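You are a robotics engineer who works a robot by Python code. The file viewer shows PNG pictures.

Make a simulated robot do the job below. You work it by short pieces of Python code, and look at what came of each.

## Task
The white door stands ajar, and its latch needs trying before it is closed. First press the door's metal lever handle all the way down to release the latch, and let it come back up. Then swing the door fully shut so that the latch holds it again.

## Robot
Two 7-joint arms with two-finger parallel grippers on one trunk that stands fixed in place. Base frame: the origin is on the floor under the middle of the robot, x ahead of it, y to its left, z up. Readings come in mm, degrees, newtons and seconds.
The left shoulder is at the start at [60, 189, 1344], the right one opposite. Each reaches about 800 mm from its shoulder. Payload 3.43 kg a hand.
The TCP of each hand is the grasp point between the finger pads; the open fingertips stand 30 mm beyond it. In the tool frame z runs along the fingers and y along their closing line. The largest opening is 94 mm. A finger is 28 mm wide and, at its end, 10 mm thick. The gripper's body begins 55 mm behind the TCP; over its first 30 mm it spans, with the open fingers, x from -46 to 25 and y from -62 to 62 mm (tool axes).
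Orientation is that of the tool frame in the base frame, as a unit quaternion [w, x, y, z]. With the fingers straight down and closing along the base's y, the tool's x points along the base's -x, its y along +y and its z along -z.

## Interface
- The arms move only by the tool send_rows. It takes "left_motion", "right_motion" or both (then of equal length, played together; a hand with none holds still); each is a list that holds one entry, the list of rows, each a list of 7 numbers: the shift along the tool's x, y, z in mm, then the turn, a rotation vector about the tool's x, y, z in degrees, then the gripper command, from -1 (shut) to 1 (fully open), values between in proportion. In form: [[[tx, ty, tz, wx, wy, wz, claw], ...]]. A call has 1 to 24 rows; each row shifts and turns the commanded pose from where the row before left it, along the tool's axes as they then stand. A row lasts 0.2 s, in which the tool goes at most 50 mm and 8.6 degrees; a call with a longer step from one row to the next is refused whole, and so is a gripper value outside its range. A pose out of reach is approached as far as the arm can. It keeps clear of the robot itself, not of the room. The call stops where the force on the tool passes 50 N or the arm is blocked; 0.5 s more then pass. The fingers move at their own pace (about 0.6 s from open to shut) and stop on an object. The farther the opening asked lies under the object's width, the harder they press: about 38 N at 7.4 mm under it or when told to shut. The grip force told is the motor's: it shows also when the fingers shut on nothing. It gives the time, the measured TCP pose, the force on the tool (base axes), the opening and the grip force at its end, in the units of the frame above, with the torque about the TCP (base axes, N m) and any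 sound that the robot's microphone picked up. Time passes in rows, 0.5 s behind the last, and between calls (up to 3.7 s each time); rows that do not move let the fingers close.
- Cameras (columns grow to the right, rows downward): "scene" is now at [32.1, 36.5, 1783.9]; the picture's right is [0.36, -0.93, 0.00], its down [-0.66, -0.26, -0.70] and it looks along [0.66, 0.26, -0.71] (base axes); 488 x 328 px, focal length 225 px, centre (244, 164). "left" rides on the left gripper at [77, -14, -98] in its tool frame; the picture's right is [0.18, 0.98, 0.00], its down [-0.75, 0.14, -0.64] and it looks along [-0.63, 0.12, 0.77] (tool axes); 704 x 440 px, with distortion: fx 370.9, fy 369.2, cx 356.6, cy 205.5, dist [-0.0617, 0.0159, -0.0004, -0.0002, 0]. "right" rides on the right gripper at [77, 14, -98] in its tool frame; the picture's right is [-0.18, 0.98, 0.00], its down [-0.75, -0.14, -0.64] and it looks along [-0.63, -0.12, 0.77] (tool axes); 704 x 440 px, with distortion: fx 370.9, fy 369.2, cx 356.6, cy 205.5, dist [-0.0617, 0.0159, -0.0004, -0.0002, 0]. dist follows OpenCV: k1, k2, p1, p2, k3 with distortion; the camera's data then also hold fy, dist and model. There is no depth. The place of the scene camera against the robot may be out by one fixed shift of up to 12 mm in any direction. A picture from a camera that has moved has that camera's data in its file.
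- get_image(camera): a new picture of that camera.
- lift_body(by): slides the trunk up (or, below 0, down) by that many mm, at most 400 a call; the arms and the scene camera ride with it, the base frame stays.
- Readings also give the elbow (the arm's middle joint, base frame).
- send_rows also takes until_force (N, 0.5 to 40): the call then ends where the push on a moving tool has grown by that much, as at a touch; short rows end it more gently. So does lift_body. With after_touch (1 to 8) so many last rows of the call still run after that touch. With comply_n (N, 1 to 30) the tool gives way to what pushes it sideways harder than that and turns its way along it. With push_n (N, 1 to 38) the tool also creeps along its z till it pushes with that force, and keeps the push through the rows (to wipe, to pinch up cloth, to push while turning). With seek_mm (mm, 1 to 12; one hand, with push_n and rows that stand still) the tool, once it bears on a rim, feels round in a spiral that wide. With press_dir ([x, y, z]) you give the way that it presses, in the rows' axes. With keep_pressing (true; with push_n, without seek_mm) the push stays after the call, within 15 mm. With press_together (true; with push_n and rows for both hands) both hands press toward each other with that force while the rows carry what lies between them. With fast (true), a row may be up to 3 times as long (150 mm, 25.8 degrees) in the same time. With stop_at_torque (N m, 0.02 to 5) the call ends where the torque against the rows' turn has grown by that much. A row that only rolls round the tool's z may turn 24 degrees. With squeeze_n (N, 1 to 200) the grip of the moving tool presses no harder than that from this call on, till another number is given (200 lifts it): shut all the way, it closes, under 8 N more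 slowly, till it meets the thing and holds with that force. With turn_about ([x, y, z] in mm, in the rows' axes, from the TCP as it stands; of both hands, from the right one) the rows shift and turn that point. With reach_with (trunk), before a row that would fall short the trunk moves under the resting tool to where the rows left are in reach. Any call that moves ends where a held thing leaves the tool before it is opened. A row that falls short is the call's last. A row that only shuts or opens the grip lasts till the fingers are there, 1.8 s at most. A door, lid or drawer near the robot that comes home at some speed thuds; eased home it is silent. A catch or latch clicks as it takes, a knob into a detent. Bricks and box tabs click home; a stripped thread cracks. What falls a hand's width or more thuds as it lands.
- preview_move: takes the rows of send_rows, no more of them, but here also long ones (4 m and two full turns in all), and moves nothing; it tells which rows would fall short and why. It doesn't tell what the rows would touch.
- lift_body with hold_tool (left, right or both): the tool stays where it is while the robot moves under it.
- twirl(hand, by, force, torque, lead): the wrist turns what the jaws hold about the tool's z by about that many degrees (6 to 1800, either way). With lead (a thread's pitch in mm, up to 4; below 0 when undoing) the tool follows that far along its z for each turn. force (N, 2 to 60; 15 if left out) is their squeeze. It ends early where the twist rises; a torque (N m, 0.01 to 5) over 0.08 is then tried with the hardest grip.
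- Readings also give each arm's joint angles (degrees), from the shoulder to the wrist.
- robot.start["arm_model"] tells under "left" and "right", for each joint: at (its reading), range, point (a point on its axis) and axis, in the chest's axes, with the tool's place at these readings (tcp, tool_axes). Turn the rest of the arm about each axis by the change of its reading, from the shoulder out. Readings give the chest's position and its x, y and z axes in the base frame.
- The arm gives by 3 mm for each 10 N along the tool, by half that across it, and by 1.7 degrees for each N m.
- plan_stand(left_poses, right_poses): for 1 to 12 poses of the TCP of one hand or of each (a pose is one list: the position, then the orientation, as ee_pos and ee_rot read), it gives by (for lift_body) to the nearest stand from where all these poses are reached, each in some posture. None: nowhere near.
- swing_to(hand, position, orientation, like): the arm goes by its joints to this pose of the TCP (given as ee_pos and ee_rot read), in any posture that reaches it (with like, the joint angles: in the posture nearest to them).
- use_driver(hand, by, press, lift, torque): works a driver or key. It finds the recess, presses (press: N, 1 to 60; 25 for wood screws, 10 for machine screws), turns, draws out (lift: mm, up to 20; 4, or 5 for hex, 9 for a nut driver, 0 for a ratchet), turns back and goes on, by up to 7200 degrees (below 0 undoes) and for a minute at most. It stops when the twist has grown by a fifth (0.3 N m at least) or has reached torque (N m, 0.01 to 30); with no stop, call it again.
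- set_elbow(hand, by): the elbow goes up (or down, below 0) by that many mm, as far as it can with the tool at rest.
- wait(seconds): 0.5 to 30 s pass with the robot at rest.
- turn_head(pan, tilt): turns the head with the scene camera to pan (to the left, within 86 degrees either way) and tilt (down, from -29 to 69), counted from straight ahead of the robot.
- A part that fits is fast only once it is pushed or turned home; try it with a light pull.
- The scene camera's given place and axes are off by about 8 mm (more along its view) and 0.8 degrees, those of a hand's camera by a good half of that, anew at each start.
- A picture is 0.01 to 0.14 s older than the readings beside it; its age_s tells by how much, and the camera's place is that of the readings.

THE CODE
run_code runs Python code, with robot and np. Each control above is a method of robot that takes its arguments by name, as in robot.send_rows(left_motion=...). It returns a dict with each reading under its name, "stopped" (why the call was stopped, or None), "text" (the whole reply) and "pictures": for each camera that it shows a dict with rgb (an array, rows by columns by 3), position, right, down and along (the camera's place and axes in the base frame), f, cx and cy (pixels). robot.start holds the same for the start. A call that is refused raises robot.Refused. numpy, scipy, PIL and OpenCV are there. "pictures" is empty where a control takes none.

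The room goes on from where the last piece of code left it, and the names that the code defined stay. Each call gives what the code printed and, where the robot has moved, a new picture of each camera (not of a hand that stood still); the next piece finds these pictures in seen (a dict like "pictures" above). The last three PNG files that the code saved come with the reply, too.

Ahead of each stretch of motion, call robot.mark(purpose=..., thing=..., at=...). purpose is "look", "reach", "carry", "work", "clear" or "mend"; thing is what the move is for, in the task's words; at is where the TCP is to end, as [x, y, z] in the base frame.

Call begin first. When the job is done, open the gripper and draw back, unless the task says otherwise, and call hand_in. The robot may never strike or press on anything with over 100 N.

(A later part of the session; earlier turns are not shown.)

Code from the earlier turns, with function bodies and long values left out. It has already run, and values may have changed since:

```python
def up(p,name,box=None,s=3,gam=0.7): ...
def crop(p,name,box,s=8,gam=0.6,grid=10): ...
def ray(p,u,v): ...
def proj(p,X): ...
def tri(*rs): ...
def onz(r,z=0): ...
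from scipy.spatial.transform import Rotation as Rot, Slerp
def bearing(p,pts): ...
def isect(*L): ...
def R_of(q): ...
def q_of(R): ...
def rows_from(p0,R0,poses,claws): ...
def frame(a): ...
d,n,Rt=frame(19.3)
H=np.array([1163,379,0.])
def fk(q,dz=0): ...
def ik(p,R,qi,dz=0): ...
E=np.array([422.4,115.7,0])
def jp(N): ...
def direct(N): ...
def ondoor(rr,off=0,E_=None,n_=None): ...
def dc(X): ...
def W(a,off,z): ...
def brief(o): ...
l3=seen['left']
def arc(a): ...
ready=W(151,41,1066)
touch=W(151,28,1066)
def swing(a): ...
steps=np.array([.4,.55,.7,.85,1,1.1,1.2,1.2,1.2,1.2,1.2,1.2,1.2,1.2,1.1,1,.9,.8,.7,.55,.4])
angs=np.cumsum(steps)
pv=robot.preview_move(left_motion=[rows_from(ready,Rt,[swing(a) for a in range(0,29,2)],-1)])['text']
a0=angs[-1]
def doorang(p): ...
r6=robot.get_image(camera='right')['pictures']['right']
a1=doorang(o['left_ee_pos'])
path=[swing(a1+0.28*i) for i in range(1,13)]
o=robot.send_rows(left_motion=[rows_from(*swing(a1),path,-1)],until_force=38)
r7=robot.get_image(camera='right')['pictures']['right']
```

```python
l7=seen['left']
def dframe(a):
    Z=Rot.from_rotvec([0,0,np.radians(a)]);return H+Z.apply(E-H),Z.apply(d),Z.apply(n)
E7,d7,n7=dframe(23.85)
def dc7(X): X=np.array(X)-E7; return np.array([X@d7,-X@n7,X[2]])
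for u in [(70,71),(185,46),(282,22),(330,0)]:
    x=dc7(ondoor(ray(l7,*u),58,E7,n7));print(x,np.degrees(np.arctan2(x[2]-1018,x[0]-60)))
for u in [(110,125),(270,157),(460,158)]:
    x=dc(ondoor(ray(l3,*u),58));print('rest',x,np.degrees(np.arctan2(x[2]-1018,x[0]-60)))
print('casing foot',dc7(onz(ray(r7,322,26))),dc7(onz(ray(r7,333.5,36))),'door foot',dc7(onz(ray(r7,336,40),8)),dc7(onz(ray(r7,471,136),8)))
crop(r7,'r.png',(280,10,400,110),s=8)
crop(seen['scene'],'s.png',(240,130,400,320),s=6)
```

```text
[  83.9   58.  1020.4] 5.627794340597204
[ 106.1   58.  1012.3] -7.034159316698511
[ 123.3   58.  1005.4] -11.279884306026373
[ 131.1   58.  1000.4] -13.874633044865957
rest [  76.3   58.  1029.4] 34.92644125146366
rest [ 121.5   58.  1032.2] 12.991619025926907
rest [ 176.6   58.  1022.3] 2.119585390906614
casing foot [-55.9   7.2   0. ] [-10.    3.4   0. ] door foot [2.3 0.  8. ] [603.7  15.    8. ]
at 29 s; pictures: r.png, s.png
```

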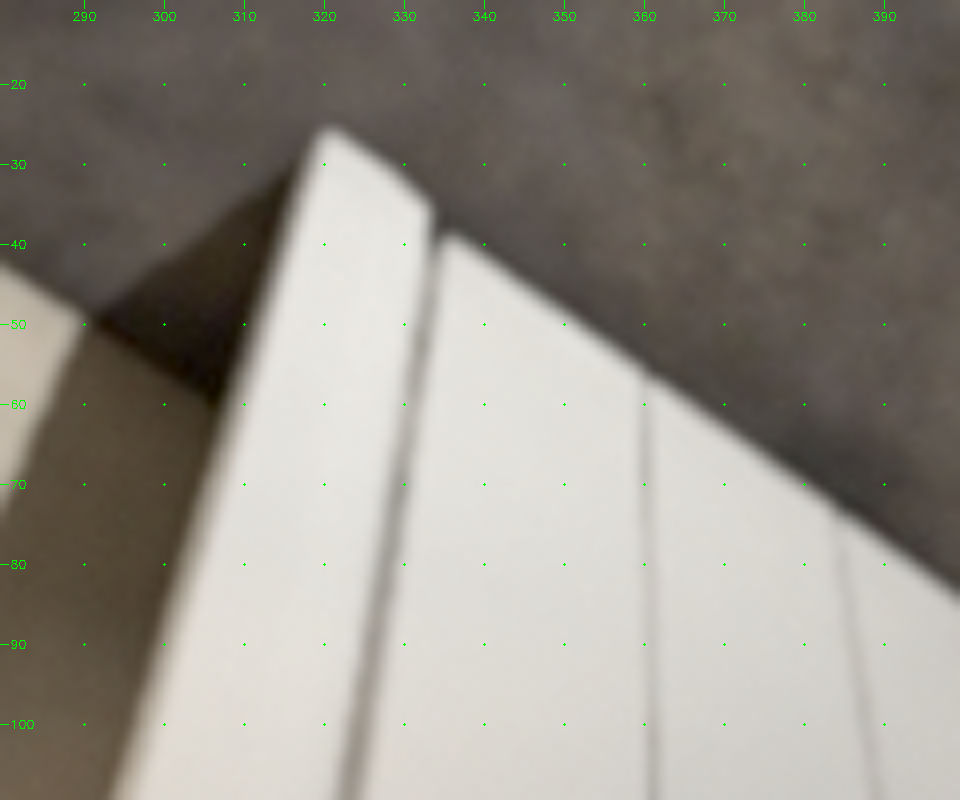

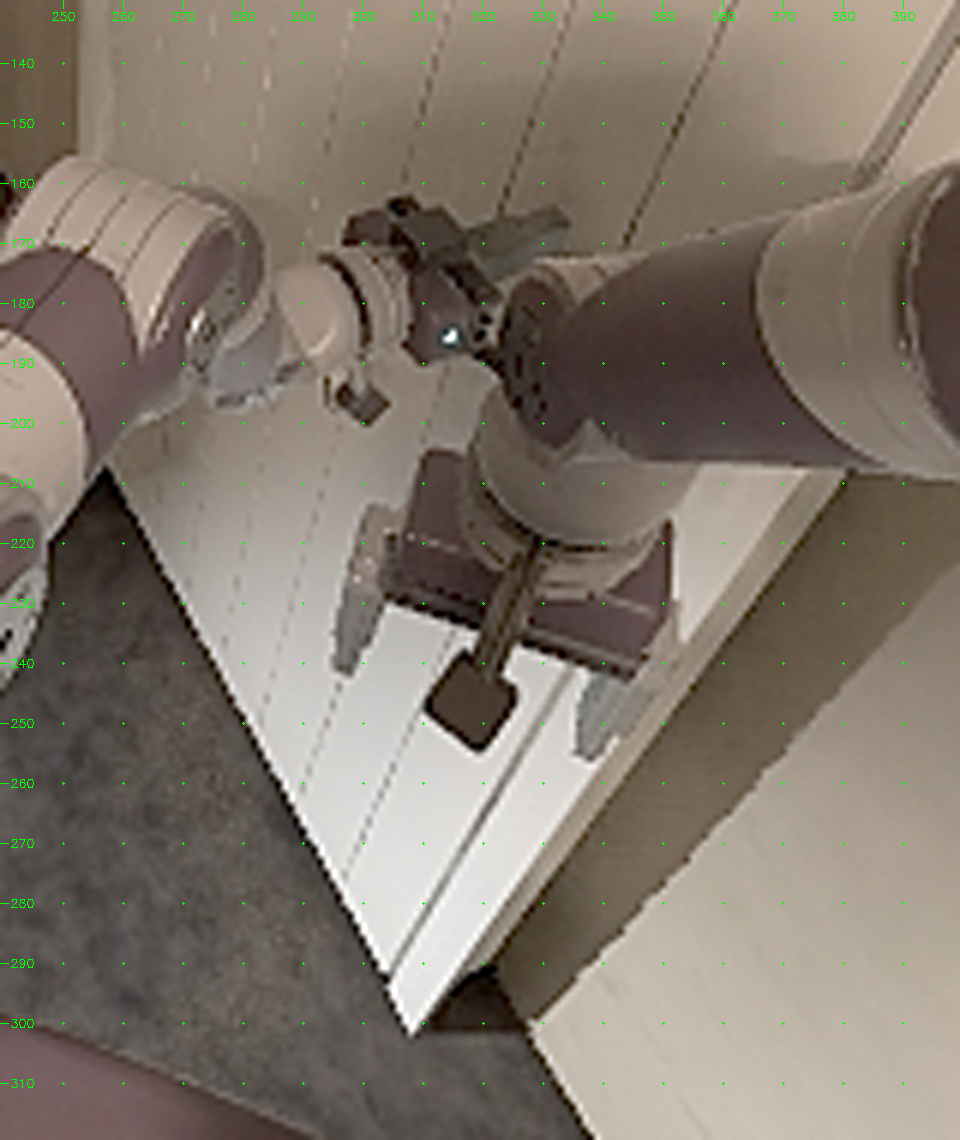

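```python
a2=doorang(o['left_ee_pos'])
path=[swing(a2+0.2*i) for i in range(1,12)]
robot.mark(purpose="work",thing="the white door",at=[float(x) for x in swing(24.7)[0]])
o=robot.send_rows(left_motion=[rows_from(*swing(a2),path,-1)],until_force=29);brief(o);print(o['text'])
print(doorang(o['left_ee_pos']))
r8=robot.get_image(camera='right')['pictures']['right'];up(r8,'r.png',s=2)
```

```text
stop: stopped in row 8 (left hand): the force on the tool changed by as much as was asked; the commanded pose now lies on the row's line, as far along as the tool got | pos [687.4, -43.4, 1059.1] door coords [ 197.5 -237.7 1059.1] F [0.4, 0.6, -0.7] T [-0.02, -0.01, 0.0] q [-10.5, 73.2, 10.7, 64.4, -37.9, -63.8, 18.6]
heard click, thud
time: 30.8
left_ee_pos: [687.4, -43.4, 1059.1]
left_ee_rot: [0.655, 0.268, 0.656, -0.264]
left_force: [0.4, 0.6, -0.7]
left_wrist_torque: [-0.02, -0.01, 0.0]
left_gripper_width: 0.3
left_grip_force: 29.6
left_joint angles: [-10.5, 73.2, 10.7, 64.4, -37.9, -63.8, 18.6]
left_elbow: [369.8, 129.6, 1274.2]
right_ee_pos: [347.4, -45.4, 1133.3]
right_ee_rot: [-0.001, 0.0, 1.0, -0.001]
right_force: [0.3, -0.6, -0.1]
right_wrist_torque: [-0.02, -0.07, -0.01]
right_gripper_width: 94.1
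right_grip_force: 0.1
right_joint angles: [-26.7, 16.9, 2.0, 124.3, -0.1, 36.8, 26.7]
right_elbow: [175.0, -130.7, 1536.2]
left joints allow a turn about the tool's z of: [190.0, -150.0]
trunk travel left (down, up): [-817.0, 173.0]
chest position: [2.1, -1.1, 1243.1]
chest axes: [[1.0, -0.0013, -0.001], [0.0013, 1.0, -0.0004], [0.001, 0.0004, 1.0]]
head pan, tilt: [21.4, 45.1]
heard: click, thud
stopped in row 8 (left hand): the force on the tool changed by as much as was asked; the commanded pose now lies on the row's line, as far along as the tool got
24.49895287632299
at 31 s; pictures: scene, right, left, r.png
```

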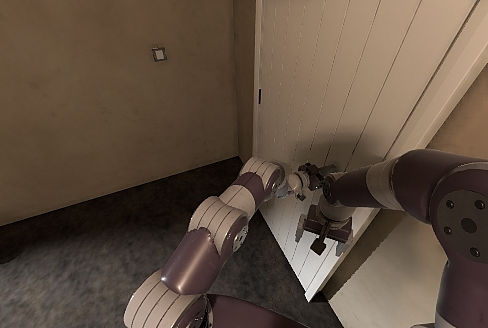

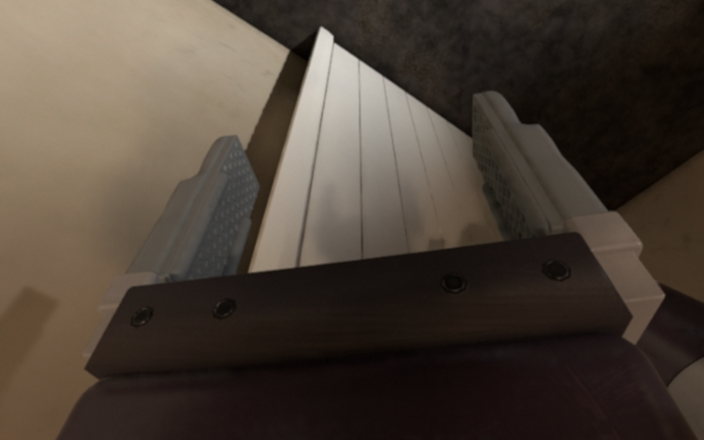

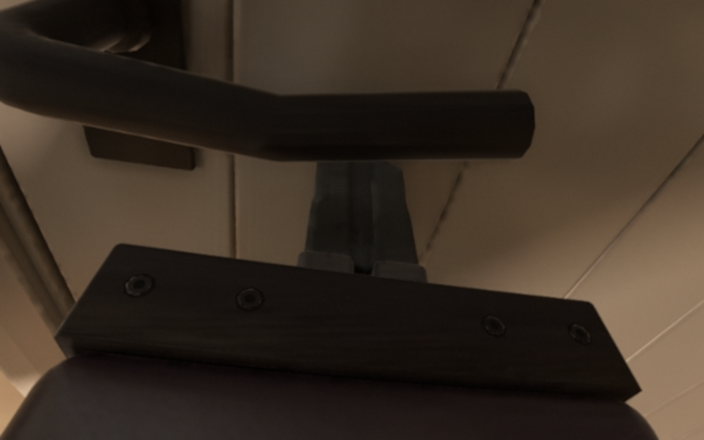

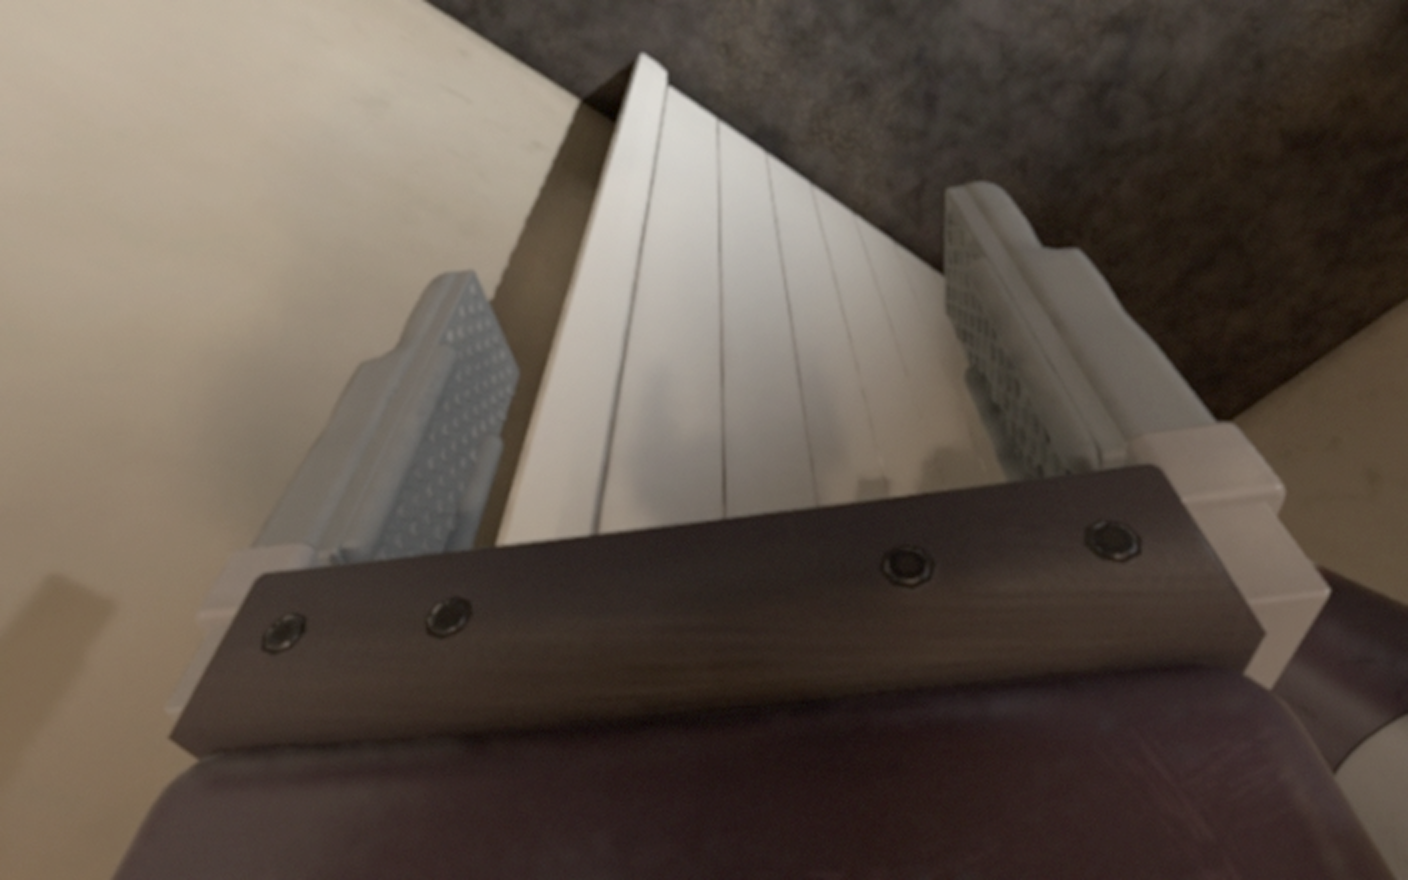

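```python
pc=np.array(o['left_ee_pos']);Rc=R_of(o['left_ee_rot'])
E8,d8,n8=dframe(24.6)
ds=[6,18,36,58,82,106,126,140,146]
path=[(pc-x*n8+np.array([0,0,0.2*x]),Rc) for x in ds]
robot.mark(purpose="clear",thing="the white door",at=[float(x) for x in path[-1][0]])
o=robot.send_rows(left_motion=[rows_from(pc,Rc,path,[-1,-1,-1,0,1,1,1,1,1])]);brief(o);print(o['left_gripper_width'])
r9=robot.get_image(camera='right')['pictures']['right'];up(r9,'r.png',s=2)
up(robot.get_image(camera='scene')['pictures']['scene'],'s.png',s=3)
```

```text
stop: None | pos [585.4, 64.3, 1090.2] door coords [ 136.9 -102.4 1090.2] F [-0.3, -0.7, 0.6] T [-0.01, 0.0, 0.01] q [2.4, 51.4, 24.3, 92.6, -46.6, -81.7, 8.4]
93.8
at 33 s; pictures: scene, left, r.png, s.png
```

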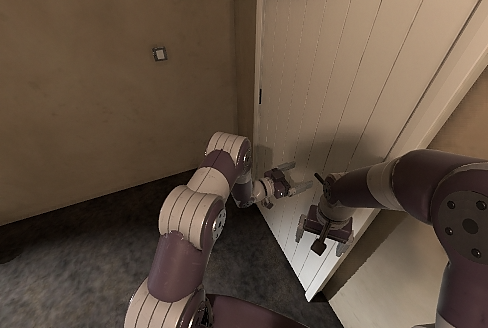

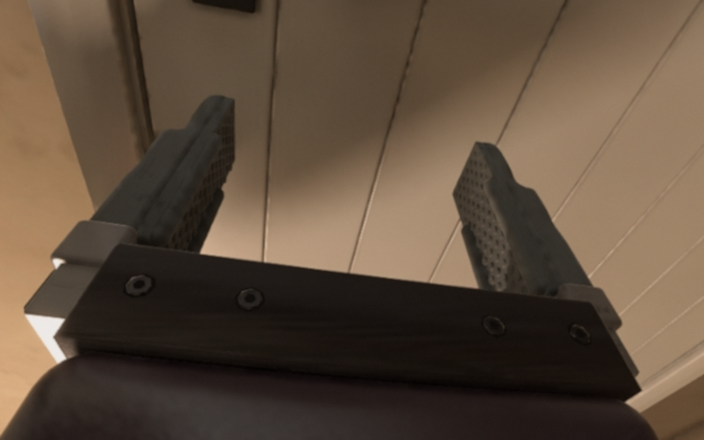

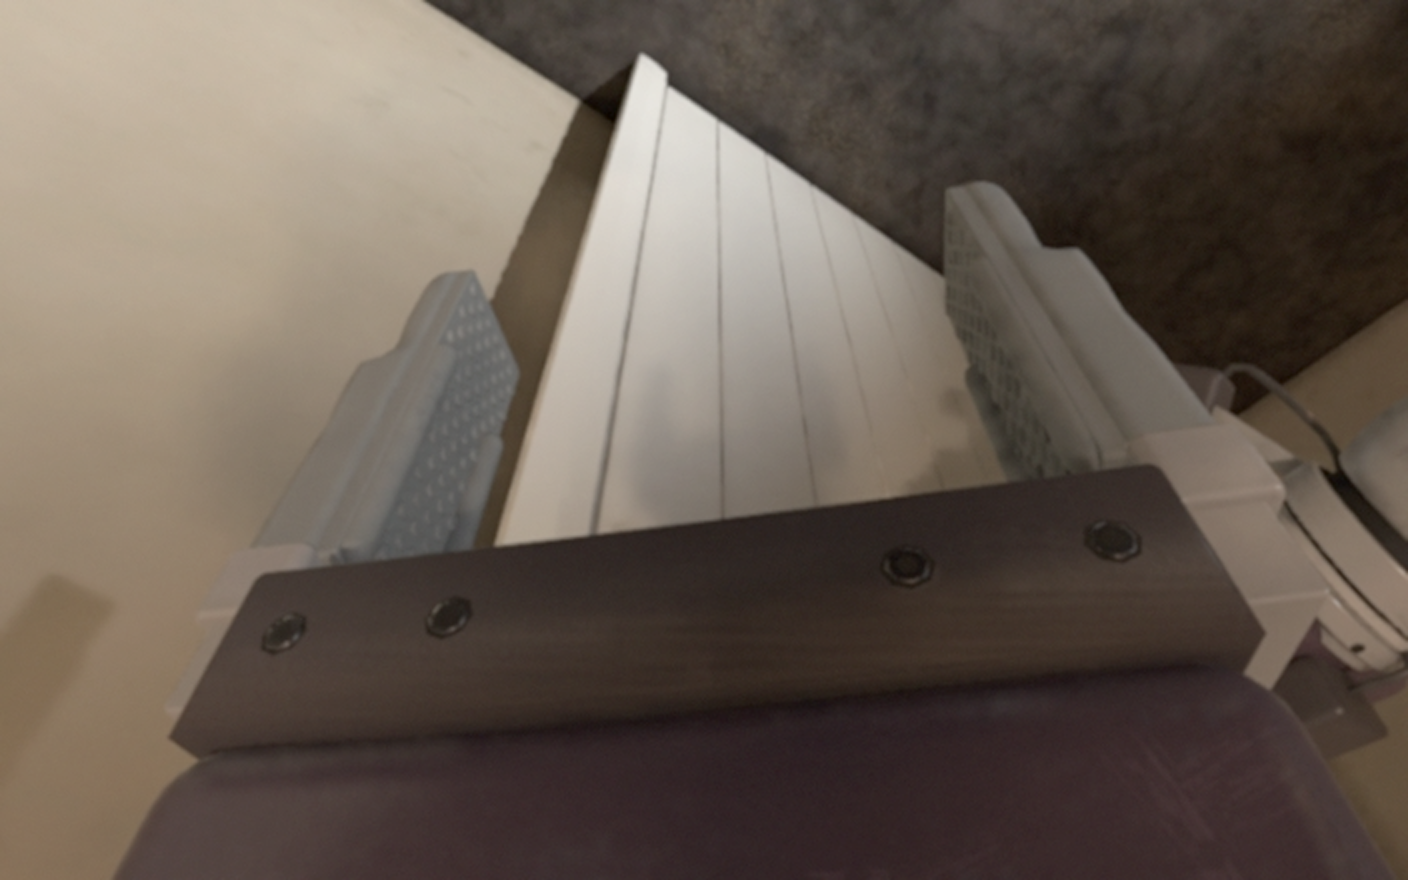

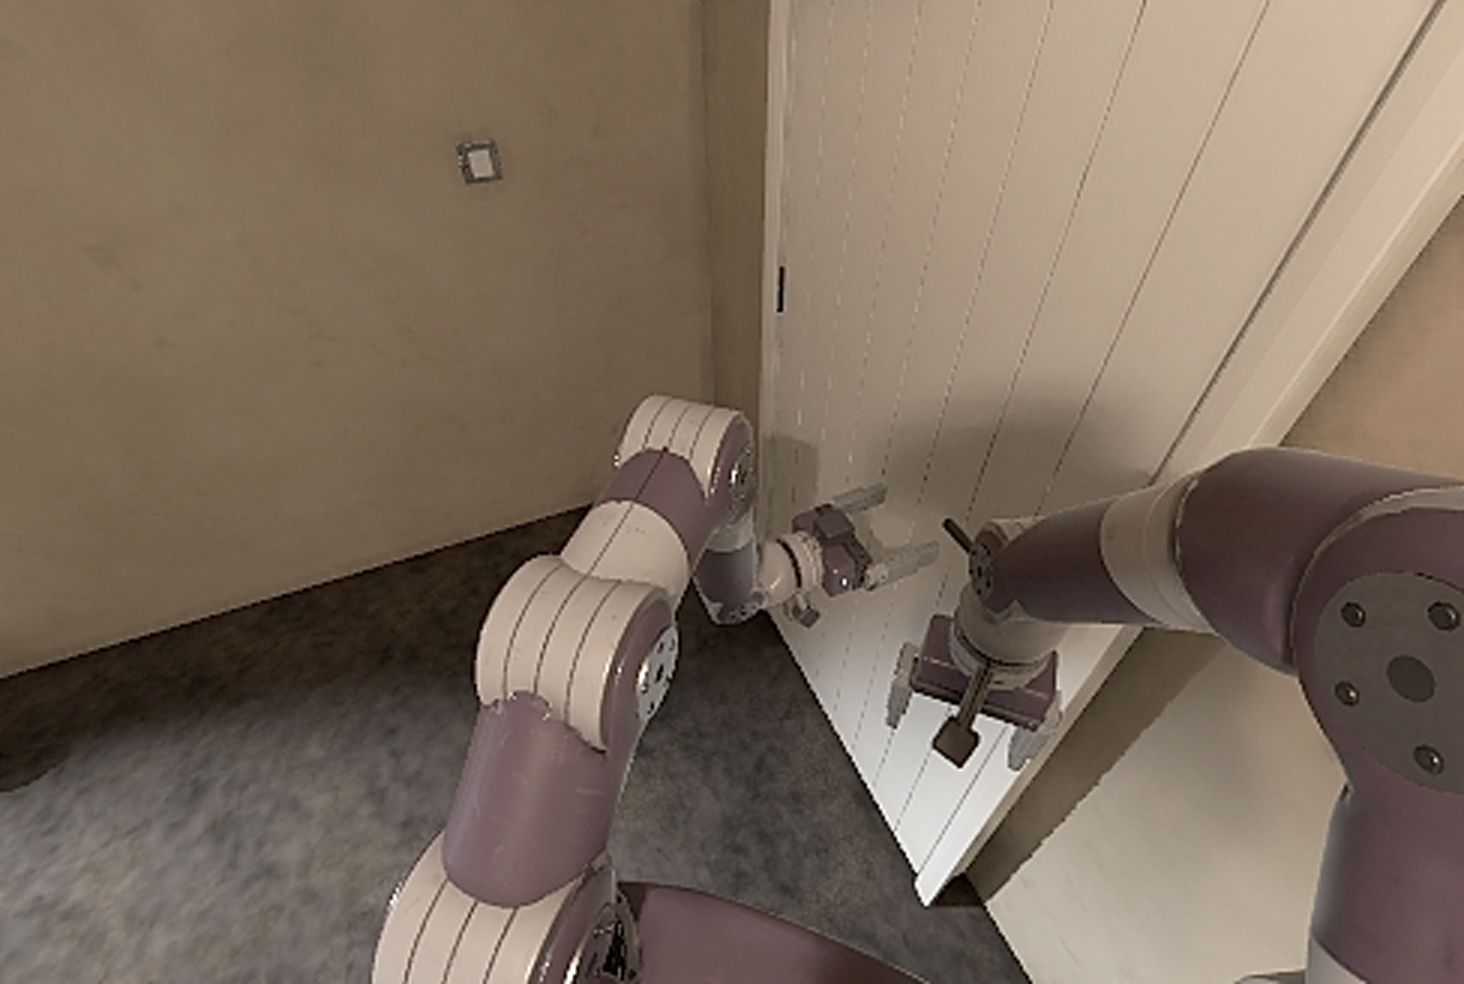

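Request:
hand_in()

```text
Handed in.
```

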